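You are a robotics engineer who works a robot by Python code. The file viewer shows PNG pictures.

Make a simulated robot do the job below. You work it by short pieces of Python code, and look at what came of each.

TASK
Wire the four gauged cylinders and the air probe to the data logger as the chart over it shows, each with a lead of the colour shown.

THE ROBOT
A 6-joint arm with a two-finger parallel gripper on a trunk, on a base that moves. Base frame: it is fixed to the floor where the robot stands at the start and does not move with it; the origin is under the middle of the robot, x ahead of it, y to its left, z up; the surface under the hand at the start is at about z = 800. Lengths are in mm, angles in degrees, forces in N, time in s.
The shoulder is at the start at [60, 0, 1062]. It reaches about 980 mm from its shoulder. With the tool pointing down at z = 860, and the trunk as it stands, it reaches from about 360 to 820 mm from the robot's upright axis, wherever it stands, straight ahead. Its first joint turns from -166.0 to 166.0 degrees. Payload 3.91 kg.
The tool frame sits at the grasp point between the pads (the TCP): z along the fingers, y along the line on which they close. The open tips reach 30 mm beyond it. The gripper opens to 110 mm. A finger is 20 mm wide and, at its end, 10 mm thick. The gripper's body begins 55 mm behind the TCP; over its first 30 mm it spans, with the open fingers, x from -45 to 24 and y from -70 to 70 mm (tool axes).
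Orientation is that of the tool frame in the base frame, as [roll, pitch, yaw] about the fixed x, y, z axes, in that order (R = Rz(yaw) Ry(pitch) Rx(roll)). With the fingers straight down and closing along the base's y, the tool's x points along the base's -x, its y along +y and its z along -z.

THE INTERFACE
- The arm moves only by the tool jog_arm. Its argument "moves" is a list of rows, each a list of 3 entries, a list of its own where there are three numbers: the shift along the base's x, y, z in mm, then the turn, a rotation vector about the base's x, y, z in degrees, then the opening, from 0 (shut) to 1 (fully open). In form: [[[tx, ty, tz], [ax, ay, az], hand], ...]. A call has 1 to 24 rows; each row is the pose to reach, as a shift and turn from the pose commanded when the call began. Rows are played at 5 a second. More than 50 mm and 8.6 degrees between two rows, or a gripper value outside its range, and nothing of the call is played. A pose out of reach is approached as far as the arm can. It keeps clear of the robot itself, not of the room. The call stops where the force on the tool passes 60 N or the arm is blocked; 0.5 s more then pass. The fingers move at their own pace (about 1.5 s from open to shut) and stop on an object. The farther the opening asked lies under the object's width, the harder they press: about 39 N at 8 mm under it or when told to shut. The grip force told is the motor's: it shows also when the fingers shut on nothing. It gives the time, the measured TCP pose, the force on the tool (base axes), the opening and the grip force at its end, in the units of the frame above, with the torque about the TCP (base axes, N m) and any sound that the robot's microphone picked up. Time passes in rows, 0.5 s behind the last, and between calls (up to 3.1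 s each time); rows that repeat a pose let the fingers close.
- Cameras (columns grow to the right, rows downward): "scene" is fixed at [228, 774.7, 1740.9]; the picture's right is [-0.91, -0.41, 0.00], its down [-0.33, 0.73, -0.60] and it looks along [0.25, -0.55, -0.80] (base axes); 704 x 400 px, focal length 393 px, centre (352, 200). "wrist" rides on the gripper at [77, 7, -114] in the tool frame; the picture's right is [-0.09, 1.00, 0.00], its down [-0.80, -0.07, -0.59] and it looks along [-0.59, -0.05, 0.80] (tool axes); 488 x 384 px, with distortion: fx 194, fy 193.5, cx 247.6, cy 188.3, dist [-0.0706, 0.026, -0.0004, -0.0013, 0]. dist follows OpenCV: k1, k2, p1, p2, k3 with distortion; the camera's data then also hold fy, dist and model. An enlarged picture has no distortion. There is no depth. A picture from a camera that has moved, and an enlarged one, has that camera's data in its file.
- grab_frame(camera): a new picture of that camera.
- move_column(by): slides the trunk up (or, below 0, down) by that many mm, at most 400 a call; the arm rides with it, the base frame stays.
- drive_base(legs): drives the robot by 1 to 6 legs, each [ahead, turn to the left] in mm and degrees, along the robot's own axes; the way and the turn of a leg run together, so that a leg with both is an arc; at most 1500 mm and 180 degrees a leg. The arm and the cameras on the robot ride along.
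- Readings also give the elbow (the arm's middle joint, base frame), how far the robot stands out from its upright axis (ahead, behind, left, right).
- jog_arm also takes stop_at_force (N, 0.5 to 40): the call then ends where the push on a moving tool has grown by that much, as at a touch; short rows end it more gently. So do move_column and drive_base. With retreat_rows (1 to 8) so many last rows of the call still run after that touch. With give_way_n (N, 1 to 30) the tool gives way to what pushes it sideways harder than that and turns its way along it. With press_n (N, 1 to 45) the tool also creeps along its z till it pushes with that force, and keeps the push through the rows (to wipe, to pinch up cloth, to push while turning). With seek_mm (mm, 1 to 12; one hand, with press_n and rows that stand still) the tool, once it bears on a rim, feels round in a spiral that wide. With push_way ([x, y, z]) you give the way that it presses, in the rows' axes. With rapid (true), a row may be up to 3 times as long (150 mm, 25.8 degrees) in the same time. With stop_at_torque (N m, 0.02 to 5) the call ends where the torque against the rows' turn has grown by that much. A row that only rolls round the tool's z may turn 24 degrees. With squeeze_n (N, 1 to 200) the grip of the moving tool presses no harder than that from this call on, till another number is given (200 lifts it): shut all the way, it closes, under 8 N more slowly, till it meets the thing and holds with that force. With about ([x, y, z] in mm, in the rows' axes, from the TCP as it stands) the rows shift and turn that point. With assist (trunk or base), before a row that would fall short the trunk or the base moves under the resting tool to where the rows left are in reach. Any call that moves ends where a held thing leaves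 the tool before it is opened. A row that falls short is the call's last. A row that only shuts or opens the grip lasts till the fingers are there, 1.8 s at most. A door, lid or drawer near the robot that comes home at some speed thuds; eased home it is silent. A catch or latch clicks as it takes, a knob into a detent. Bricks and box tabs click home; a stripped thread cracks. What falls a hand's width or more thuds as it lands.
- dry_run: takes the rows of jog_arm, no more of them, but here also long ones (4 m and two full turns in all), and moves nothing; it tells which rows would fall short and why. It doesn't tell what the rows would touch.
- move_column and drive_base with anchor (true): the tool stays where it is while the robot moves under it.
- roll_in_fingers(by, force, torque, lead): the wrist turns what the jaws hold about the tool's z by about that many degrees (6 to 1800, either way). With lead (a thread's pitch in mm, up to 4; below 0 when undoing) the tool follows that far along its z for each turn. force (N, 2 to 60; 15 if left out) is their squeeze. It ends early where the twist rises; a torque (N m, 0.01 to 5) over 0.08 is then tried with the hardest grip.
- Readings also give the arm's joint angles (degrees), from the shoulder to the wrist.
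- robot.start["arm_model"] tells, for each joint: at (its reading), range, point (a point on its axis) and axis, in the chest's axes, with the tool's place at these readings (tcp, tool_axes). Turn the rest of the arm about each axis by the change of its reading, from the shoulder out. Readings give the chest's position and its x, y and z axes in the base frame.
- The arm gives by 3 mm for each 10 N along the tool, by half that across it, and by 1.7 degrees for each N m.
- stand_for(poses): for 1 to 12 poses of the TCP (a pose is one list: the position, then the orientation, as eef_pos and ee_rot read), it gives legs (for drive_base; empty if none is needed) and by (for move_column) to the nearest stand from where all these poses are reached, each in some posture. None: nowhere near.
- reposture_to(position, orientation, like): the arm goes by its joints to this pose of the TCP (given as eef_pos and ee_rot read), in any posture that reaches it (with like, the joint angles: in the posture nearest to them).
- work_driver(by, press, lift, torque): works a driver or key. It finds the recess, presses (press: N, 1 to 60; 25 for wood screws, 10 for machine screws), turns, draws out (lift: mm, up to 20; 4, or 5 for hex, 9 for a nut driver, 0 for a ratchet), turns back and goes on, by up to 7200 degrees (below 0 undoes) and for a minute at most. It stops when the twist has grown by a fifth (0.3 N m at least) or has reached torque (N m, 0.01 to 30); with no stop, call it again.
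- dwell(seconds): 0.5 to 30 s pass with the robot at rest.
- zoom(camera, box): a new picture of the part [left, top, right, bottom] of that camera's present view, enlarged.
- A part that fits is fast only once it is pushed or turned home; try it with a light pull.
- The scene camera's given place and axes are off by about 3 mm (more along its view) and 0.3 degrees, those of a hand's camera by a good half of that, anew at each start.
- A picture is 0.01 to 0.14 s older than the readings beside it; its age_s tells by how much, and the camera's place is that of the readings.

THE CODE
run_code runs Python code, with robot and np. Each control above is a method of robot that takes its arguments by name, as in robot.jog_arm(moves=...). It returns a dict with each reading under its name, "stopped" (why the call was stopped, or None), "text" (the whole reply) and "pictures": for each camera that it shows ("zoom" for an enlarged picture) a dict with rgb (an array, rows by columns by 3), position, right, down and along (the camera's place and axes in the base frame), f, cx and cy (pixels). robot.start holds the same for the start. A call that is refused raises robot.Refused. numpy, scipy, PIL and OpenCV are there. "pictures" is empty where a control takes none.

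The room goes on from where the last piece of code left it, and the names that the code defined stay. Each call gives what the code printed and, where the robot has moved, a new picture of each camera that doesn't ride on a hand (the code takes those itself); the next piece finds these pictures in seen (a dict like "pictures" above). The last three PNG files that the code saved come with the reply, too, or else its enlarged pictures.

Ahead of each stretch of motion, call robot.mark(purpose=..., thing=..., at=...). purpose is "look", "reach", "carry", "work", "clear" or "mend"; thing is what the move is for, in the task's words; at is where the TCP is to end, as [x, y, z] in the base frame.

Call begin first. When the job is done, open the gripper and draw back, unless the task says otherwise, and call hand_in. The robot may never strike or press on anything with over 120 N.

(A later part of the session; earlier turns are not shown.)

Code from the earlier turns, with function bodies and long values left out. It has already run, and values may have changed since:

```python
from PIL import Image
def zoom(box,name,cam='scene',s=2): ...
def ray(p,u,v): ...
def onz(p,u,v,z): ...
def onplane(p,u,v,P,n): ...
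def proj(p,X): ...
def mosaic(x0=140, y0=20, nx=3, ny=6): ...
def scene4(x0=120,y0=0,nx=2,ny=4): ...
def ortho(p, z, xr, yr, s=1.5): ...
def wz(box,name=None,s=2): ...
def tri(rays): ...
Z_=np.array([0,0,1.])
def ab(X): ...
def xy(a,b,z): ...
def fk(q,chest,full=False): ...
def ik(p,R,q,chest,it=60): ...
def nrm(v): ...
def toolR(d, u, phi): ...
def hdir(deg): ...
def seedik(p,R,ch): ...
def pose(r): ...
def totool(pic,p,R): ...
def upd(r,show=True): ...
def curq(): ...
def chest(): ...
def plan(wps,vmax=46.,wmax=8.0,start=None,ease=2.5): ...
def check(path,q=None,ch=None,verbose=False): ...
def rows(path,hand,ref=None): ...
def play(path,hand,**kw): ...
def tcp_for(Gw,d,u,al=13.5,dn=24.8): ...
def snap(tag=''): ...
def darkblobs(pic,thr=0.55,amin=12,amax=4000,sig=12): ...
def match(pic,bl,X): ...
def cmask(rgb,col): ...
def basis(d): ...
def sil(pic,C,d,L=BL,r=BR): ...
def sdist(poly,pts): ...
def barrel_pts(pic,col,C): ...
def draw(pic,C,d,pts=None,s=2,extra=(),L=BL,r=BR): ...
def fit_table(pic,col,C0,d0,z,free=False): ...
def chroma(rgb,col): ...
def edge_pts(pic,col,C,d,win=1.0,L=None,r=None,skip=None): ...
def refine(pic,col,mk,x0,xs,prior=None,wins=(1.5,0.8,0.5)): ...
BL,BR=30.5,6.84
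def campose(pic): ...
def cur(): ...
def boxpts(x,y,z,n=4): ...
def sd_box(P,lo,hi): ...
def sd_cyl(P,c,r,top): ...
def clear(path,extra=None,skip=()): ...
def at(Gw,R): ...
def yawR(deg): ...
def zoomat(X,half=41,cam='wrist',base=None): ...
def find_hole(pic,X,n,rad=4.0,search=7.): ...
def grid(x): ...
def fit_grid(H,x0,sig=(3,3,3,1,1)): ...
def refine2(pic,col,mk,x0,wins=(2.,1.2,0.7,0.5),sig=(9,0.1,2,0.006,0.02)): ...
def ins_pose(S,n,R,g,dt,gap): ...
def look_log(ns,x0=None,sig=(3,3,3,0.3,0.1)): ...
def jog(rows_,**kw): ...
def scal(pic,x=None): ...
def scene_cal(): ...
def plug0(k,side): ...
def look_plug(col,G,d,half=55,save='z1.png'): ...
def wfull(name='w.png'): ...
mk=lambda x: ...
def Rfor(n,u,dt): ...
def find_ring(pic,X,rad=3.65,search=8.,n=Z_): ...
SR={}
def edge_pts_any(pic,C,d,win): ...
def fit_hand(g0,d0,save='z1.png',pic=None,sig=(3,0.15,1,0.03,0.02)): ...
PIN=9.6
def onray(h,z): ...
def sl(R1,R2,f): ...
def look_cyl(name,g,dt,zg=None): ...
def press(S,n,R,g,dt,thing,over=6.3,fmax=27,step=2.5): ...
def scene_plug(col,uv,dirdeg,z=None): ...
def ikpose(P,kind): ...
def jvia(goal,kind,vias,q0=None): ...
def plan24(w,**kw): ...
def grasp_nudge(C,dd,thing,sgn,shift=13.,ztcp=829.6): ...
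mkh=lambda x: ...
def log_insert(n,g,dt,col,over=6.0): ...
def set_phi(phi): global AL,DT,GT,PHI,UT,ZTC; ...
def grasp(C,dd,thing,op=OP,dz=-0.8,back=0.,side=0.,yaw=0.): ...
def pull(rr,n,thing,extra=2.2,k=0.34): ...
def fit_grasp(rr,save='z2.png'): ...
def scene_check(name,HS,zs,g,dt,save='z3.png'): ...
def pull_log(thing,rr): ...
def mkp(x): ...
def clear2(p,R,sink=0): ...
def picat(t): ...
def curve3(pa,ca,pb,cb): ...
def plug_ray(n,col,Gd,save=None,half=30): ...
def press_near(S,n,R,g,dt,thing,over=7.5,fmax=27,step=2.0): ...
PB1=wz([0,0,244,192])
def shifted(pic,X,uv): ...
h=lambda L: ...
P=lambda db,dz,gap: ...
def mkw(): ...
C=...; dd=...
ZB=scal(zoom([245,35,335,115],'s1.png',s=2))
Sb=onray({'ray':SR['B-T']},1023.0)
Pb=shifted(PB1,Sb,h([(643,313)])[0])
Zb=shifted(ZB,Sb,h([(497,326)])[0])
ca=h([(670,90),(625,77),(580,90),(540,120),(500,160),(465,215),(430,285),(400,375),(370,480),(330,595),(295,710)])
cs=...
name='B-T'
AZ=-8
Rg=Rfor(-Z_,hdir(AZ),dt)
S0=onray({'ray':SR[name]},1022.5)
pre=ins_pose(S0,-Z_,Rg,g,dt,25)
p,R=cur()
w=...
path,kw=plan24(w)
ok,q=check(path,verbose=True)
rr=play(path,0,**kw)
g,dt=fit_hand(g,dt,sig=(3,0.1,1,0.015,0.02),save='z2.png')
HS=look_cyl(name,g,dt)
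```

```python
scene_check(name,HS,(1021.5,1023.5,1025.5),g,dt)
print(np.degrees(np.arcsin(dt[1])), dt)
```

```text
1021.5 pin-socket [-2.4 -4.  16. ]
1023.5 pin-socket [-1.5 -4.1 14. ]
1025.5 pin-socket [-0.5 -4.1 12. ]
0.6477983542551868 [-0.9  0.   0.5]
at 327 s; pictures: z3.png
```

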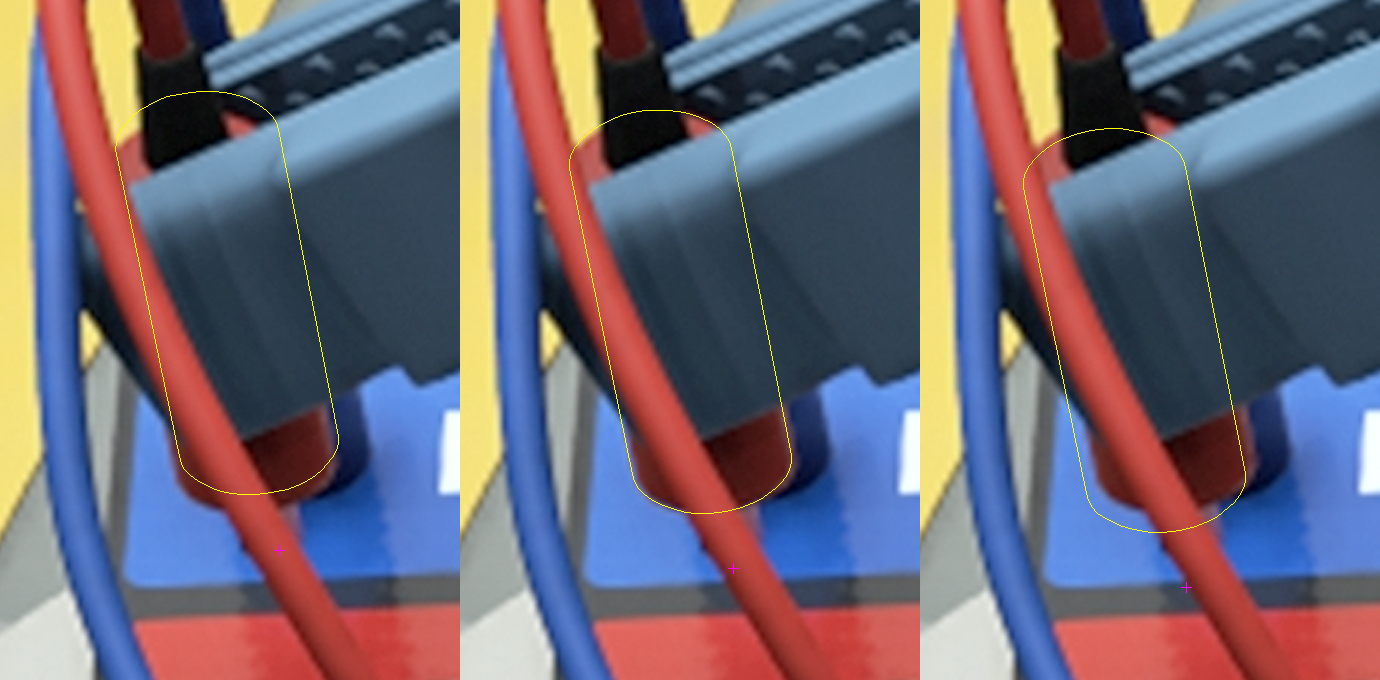

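```python
Rg=Rfor(-Z_,hdir(AZ),dt)
rr=press(onray(HS[name],1023.4),-Z_,Rg,g,dt,'red lead plug into socket T of cylinder B',over=16)
if rr['snap']: r2=pull(rr,-Z_,'red plug in B-T',extra=3.8,k=rr['k'])
wfull(); zs=zoom([245,35,315,85],'s1.png',s=2)
```

```text
gap 23.8 lat [1.2 3.6 0. ] turn [ 0.5 -0.3  0.2]
t 330.7 ab [ 826.5 -305.4 1055.5] F [ 2.6 -2.  18.9] w 12.3 g 38.9 q [9.1, 40.0, 0.0, 69.1, 55.2, 17.4, 118.4] stop None
    joints allow a turn about the tool's z of: [50.0, -290.0] | heard: snap
at [-1.7  0.1 -1.9] snap True k 0.75
t 331.3 ab [ 827.9 -305.3 1057.4] F [ 0.8 -2.3 -4.8] w 12.3 g 38.9 q [9.1, 40.0, 0.0, 67.5, 46.7, 19.6, 126.8] stop None
    joints allow a turn about the tool's z of: [40.0, -300.0]
pull force 4.8
s1.png {'f': 3144.0, 'cx': 928.0, 'cy': 1320.0} (400, 704, 3)
at 331 s; pictures: scene, w.png, s1.png
```

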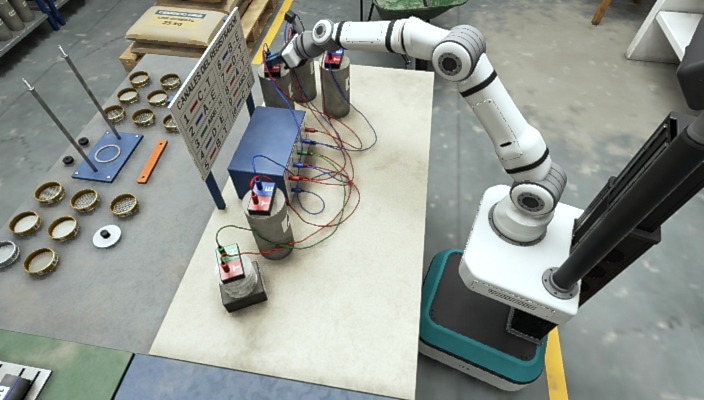

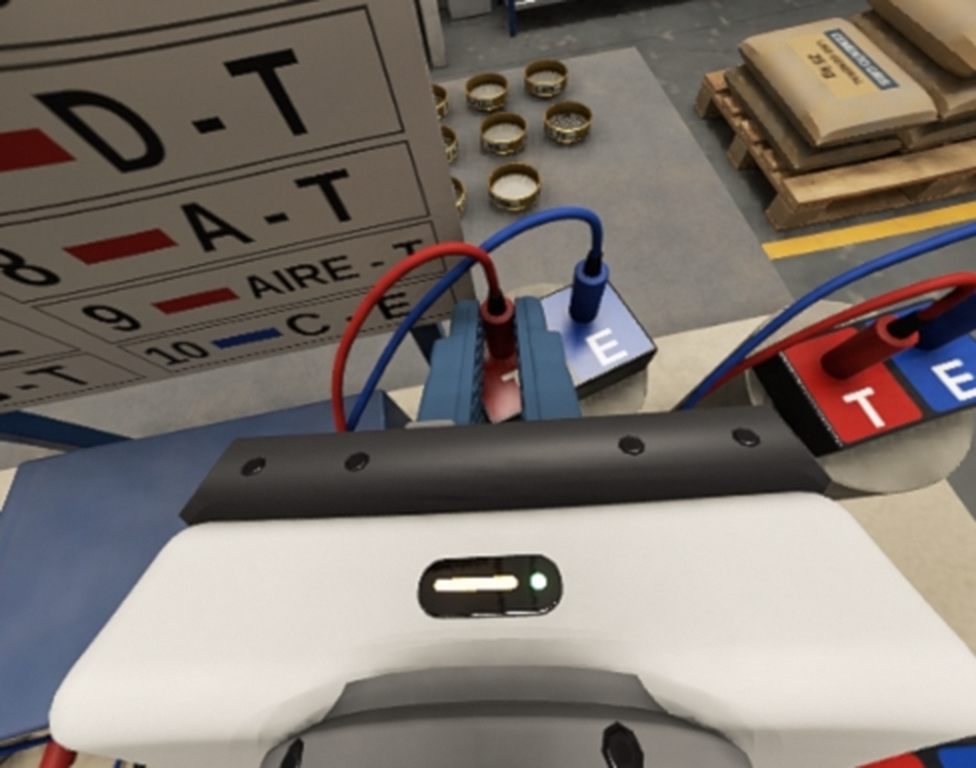

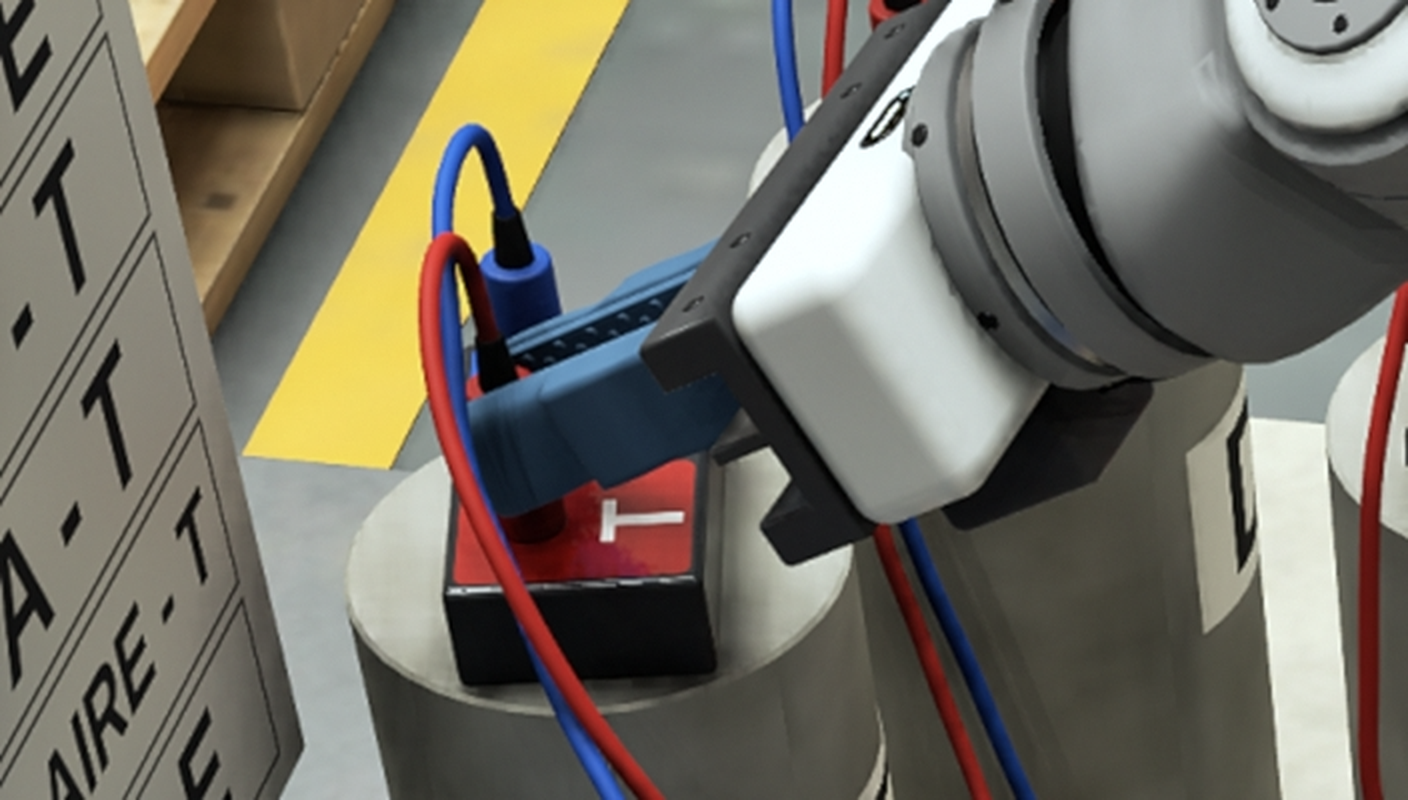

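```python
p,R=cur()
w=[(p-45*R[:,2],R),(xy(695,-278,1135),R),(xy(540,-235,1165),R)]
path,kw=plan24(w); ok,q=check(path); clear(path[1:])
if ok:
    robot.mark(purpose='clear',thing='red plug in B-T',at=w[-1][0].tolist())
    jog([((0,0,0),24/110)])
    path,kw=plan24(w); n_=len(path); H_=np.clip(np.interp(np.arange(n_),[2,n_-1],[24/110,1]),0,1); rr=play(path,H_,**kw)
    wfull(); zs=zoom([200,15,420,175],'s1.png',s=2); zs=zoom([200,130,420,320],'s2.png',s=2)
```

```text
wmax 8.0
rows 10 qmin [  9.1  -5.1  67.5  46.7  19.5 109.7] qmax [ 17.5  40.  114.7  60.   24.7 126.8] max step [1.4 5.9 6.3 2.9 1.2 3.3] err 0.0
clear [(36, ('fing', 'B'), 0), (61, ('fing', 'chart'), 0), (72, ('body', 'C'), 0), (76, ('box', 'C'), 0), (96, ('body', 'B'), 0)]
t 333.1 ab [ 827.5 -306.2 1058. ] F [-0.2 -0.9 -0.1] w 23.5 g 0.0 q [9.0, 40.0, 0.0, 67.6, 46.6, 19.5, 126.9] stop None
    mean force: [0.58, -0.31, -0.67] | joints allow a turn about the tool's z of: [40.0, -300.0]
wmax 8.0
t 335.5 ab [ 540.3 -233.9 1166.5] F [-0.4 -0.5  0.1] w 109.7 g 0.0 q [17.5, -5.3, 0.0, 114.7, 60.9, 24.9, 109.1] stop None
    joints allow a turn about the tool's z of: [60.0, -280.0]
s1.png {'f': 982.5, 'cx': 457.0, 'cy': 462.5} (400, 704, 3)
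s2.png {'f': 827.4, 'cx': 440.4, 'cy': 147.4} (400, 704, 3)
at 335 s; pictures: scene, w.png, s1.png, s2.png
```

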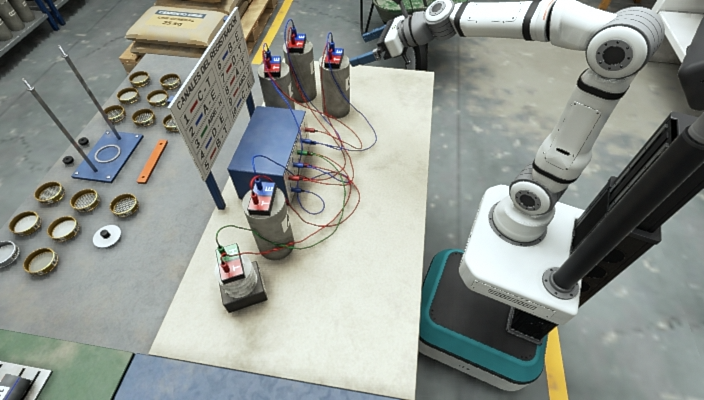

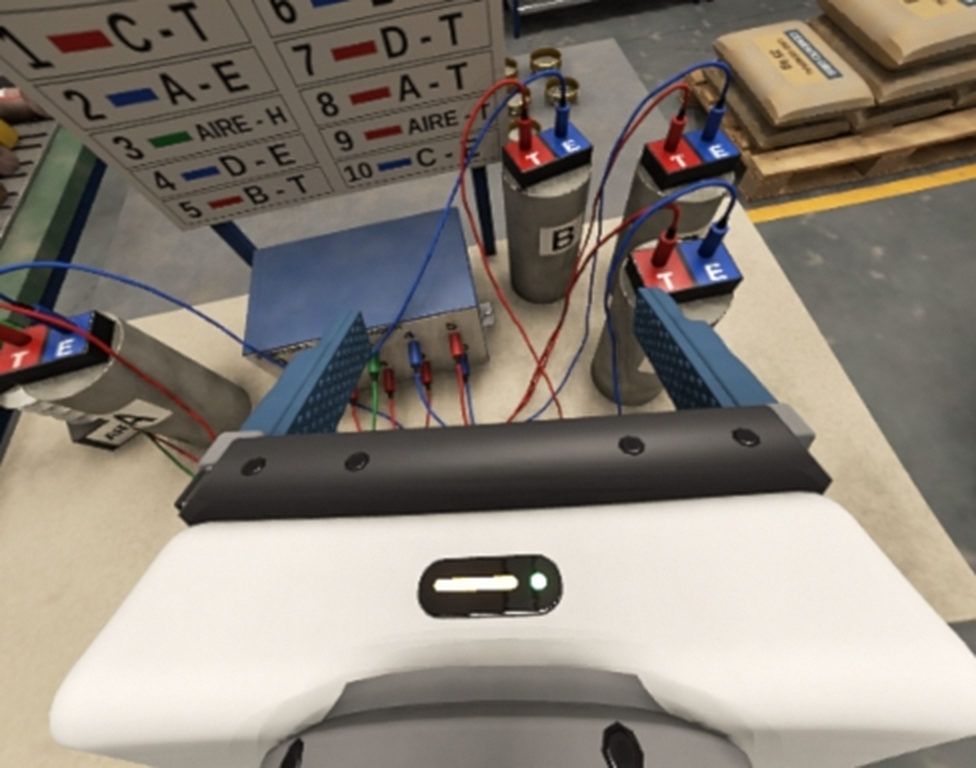

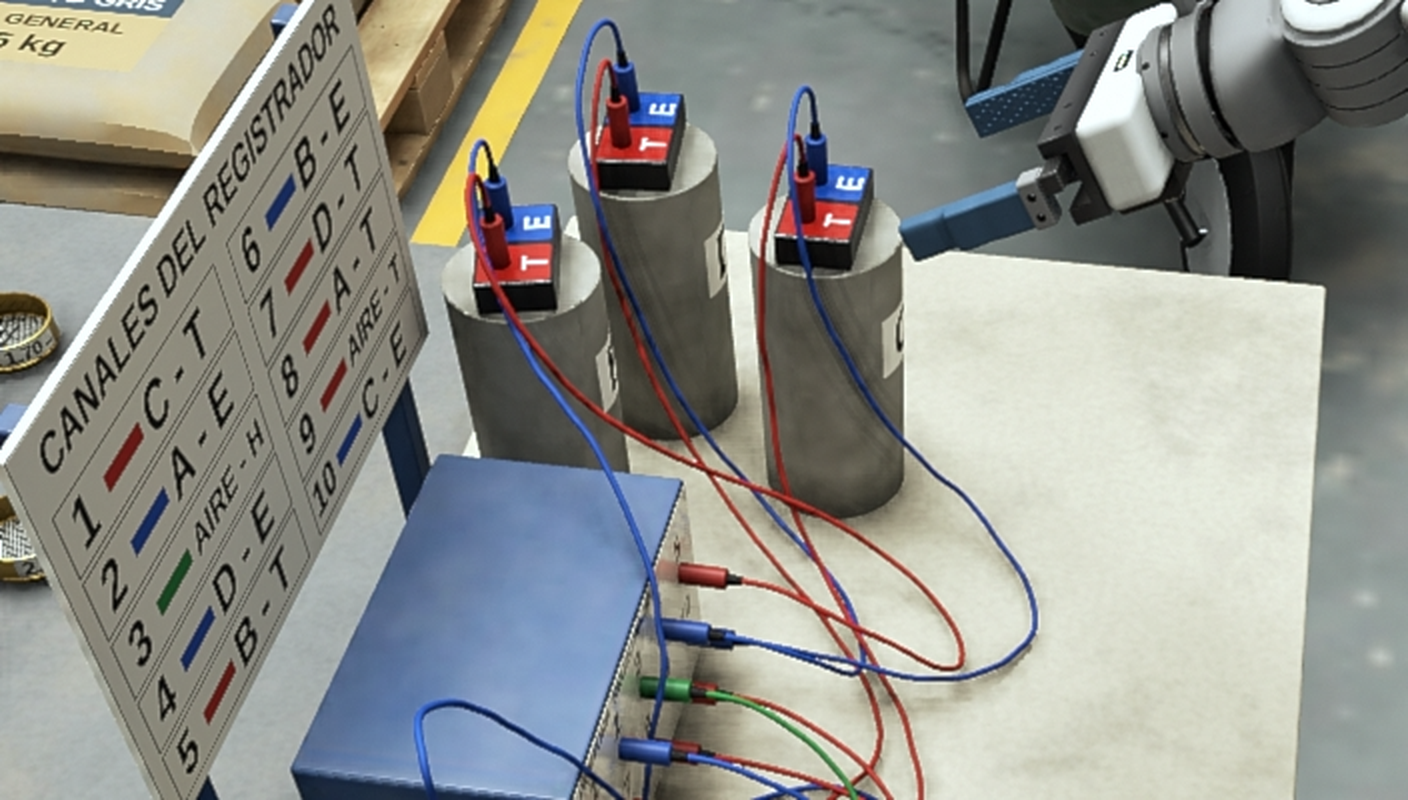

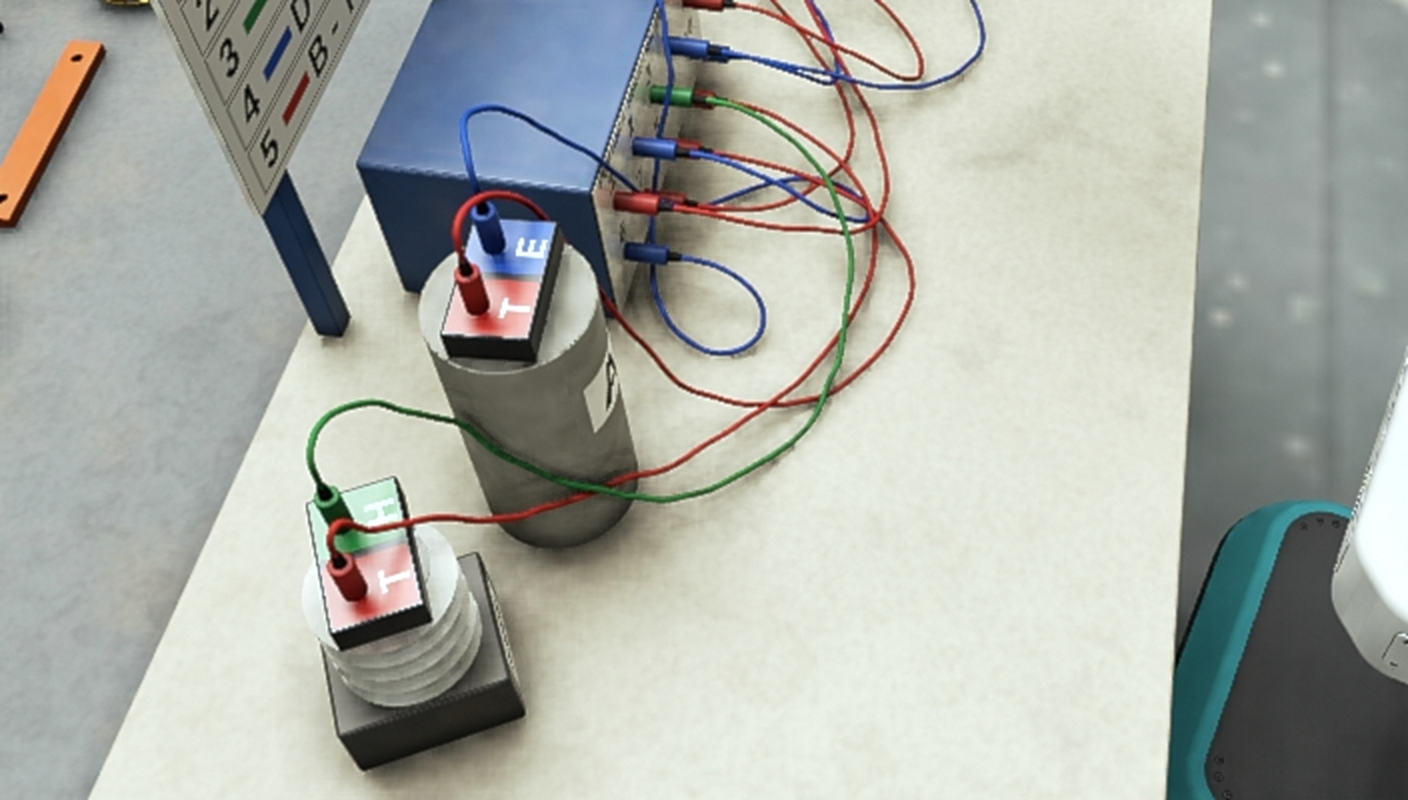

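```python
def zz(box,cam='scene'): return robot.zoom(camera=cam,box=box)['pictures']['zoom']['rgb']
a=[zz([275,120,345,160]),zz([270,158,340,198])]
Image.fromarray(np.vstack(a)).resize((1056,1200),Image.LANCZOS).save('c1.png')
b=[zz([255,28,325,80])[:,100:600],zz([305,35,365,75])[:,100:600],zz([232,175,292,215])[:,100:600],zz([197,238,257,280])[:,100:600]]
Image.fromarray(np.vstack([np.hstack(b[:2]),np.hstack(b[2:])])).resize((1400,1120),Image.LANCZOS).save('c2.png')
s0=robot.start['pictures']['scene']['rgb']; s1=robot.grab_frame(camera='scene')['pictures']['scene']['rgb']
Image.fromarray(((s0.astype(float)+s1)/2).astype(np.uint8)).resize((1408,800),Image.LANCZOS).save('c3.png')
```

```text
at 335 s; pictures: c1.png, c2.png, c3.png
```

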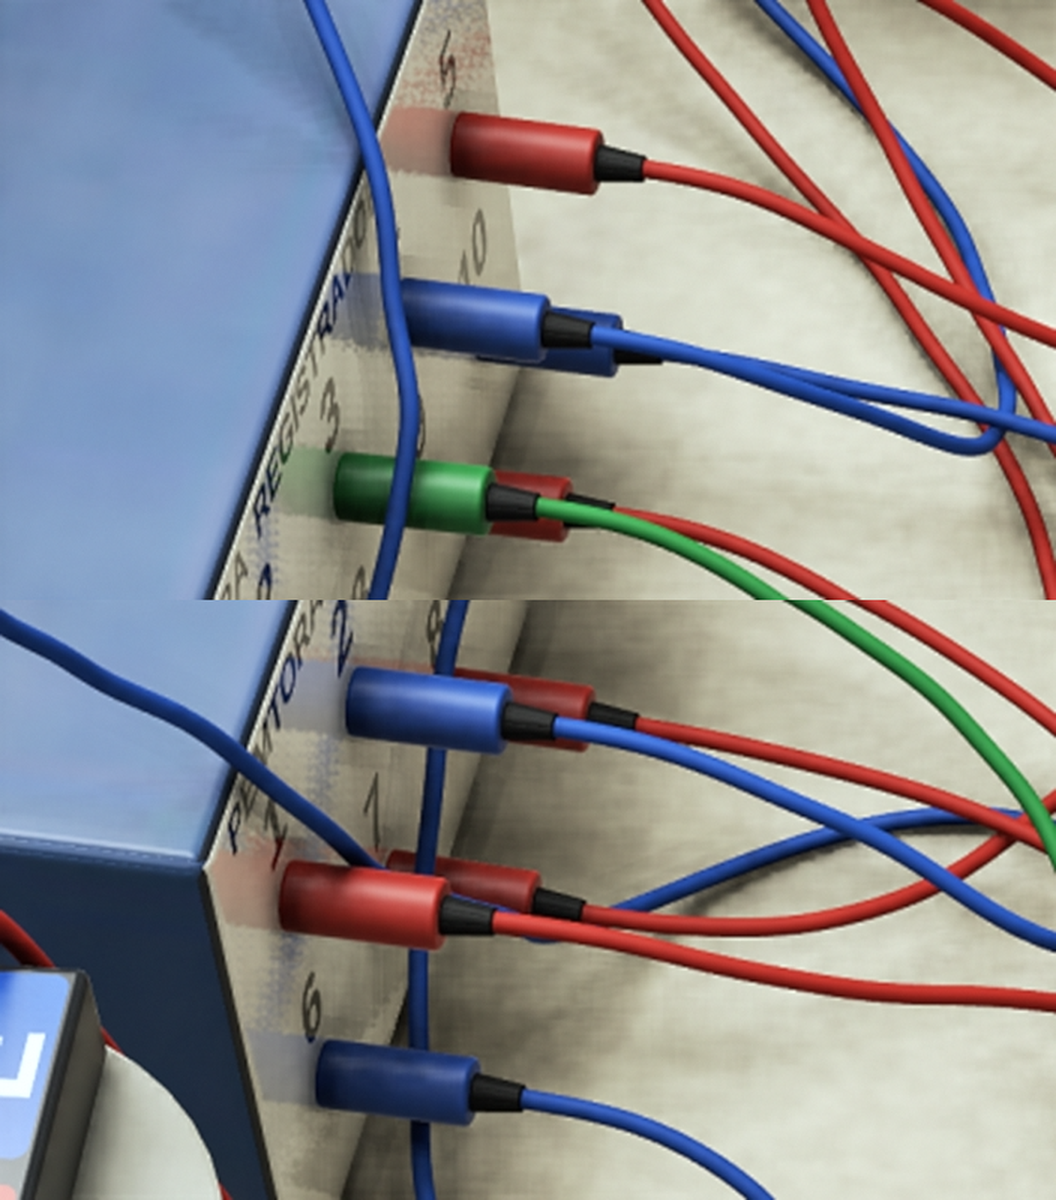

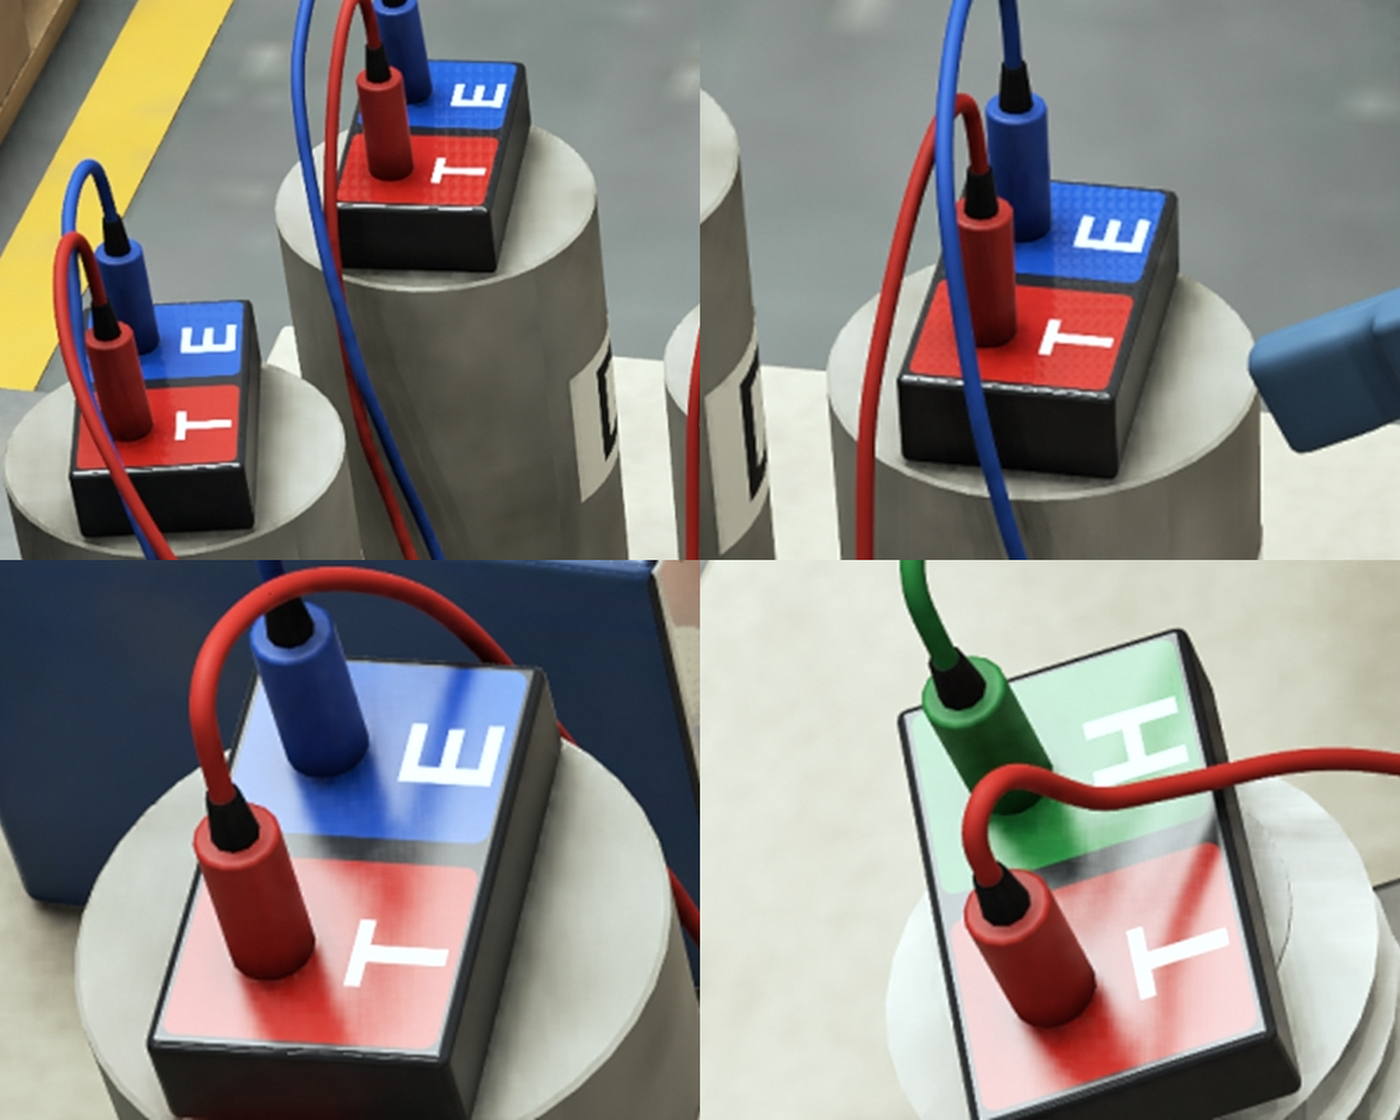

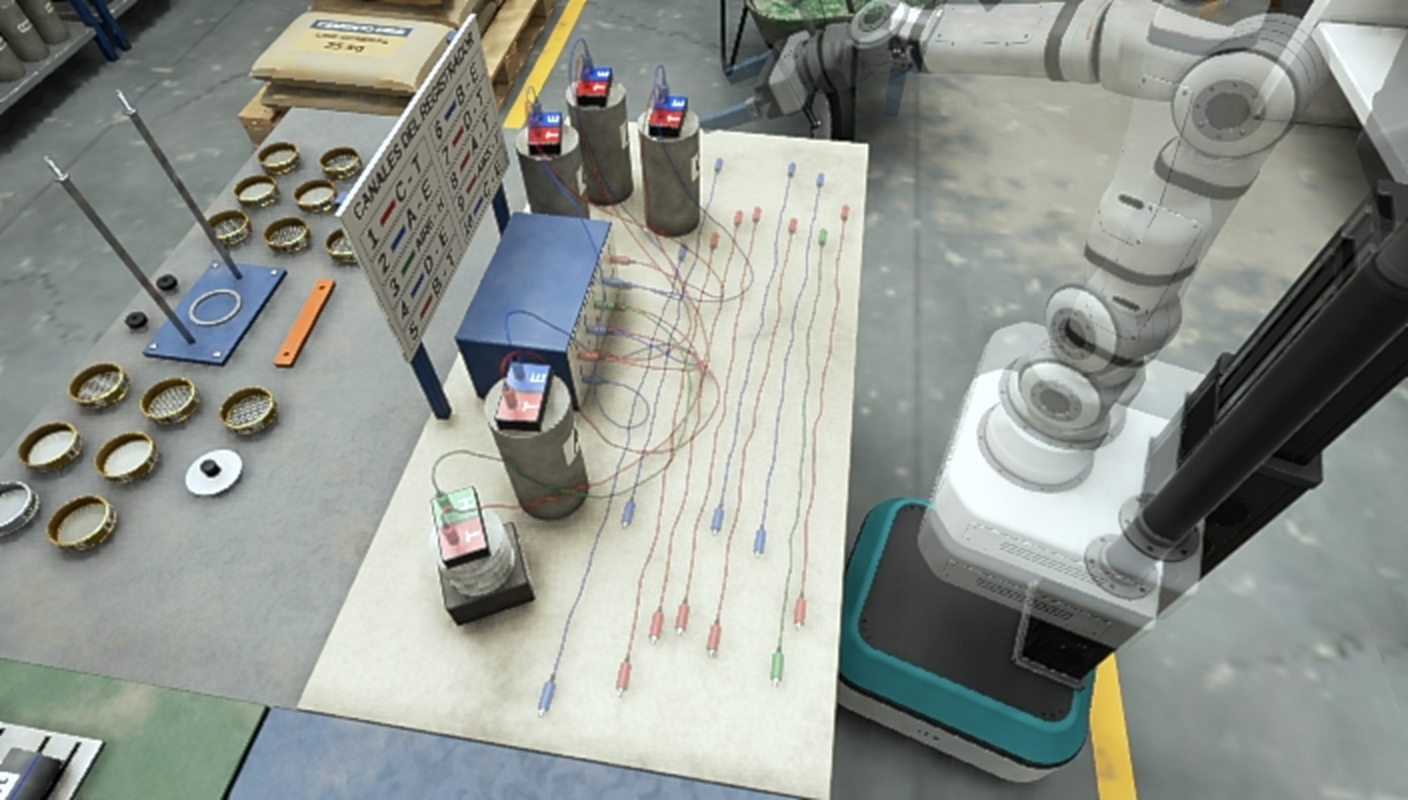

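Request:
hand_in()

```text
Handed in.
```

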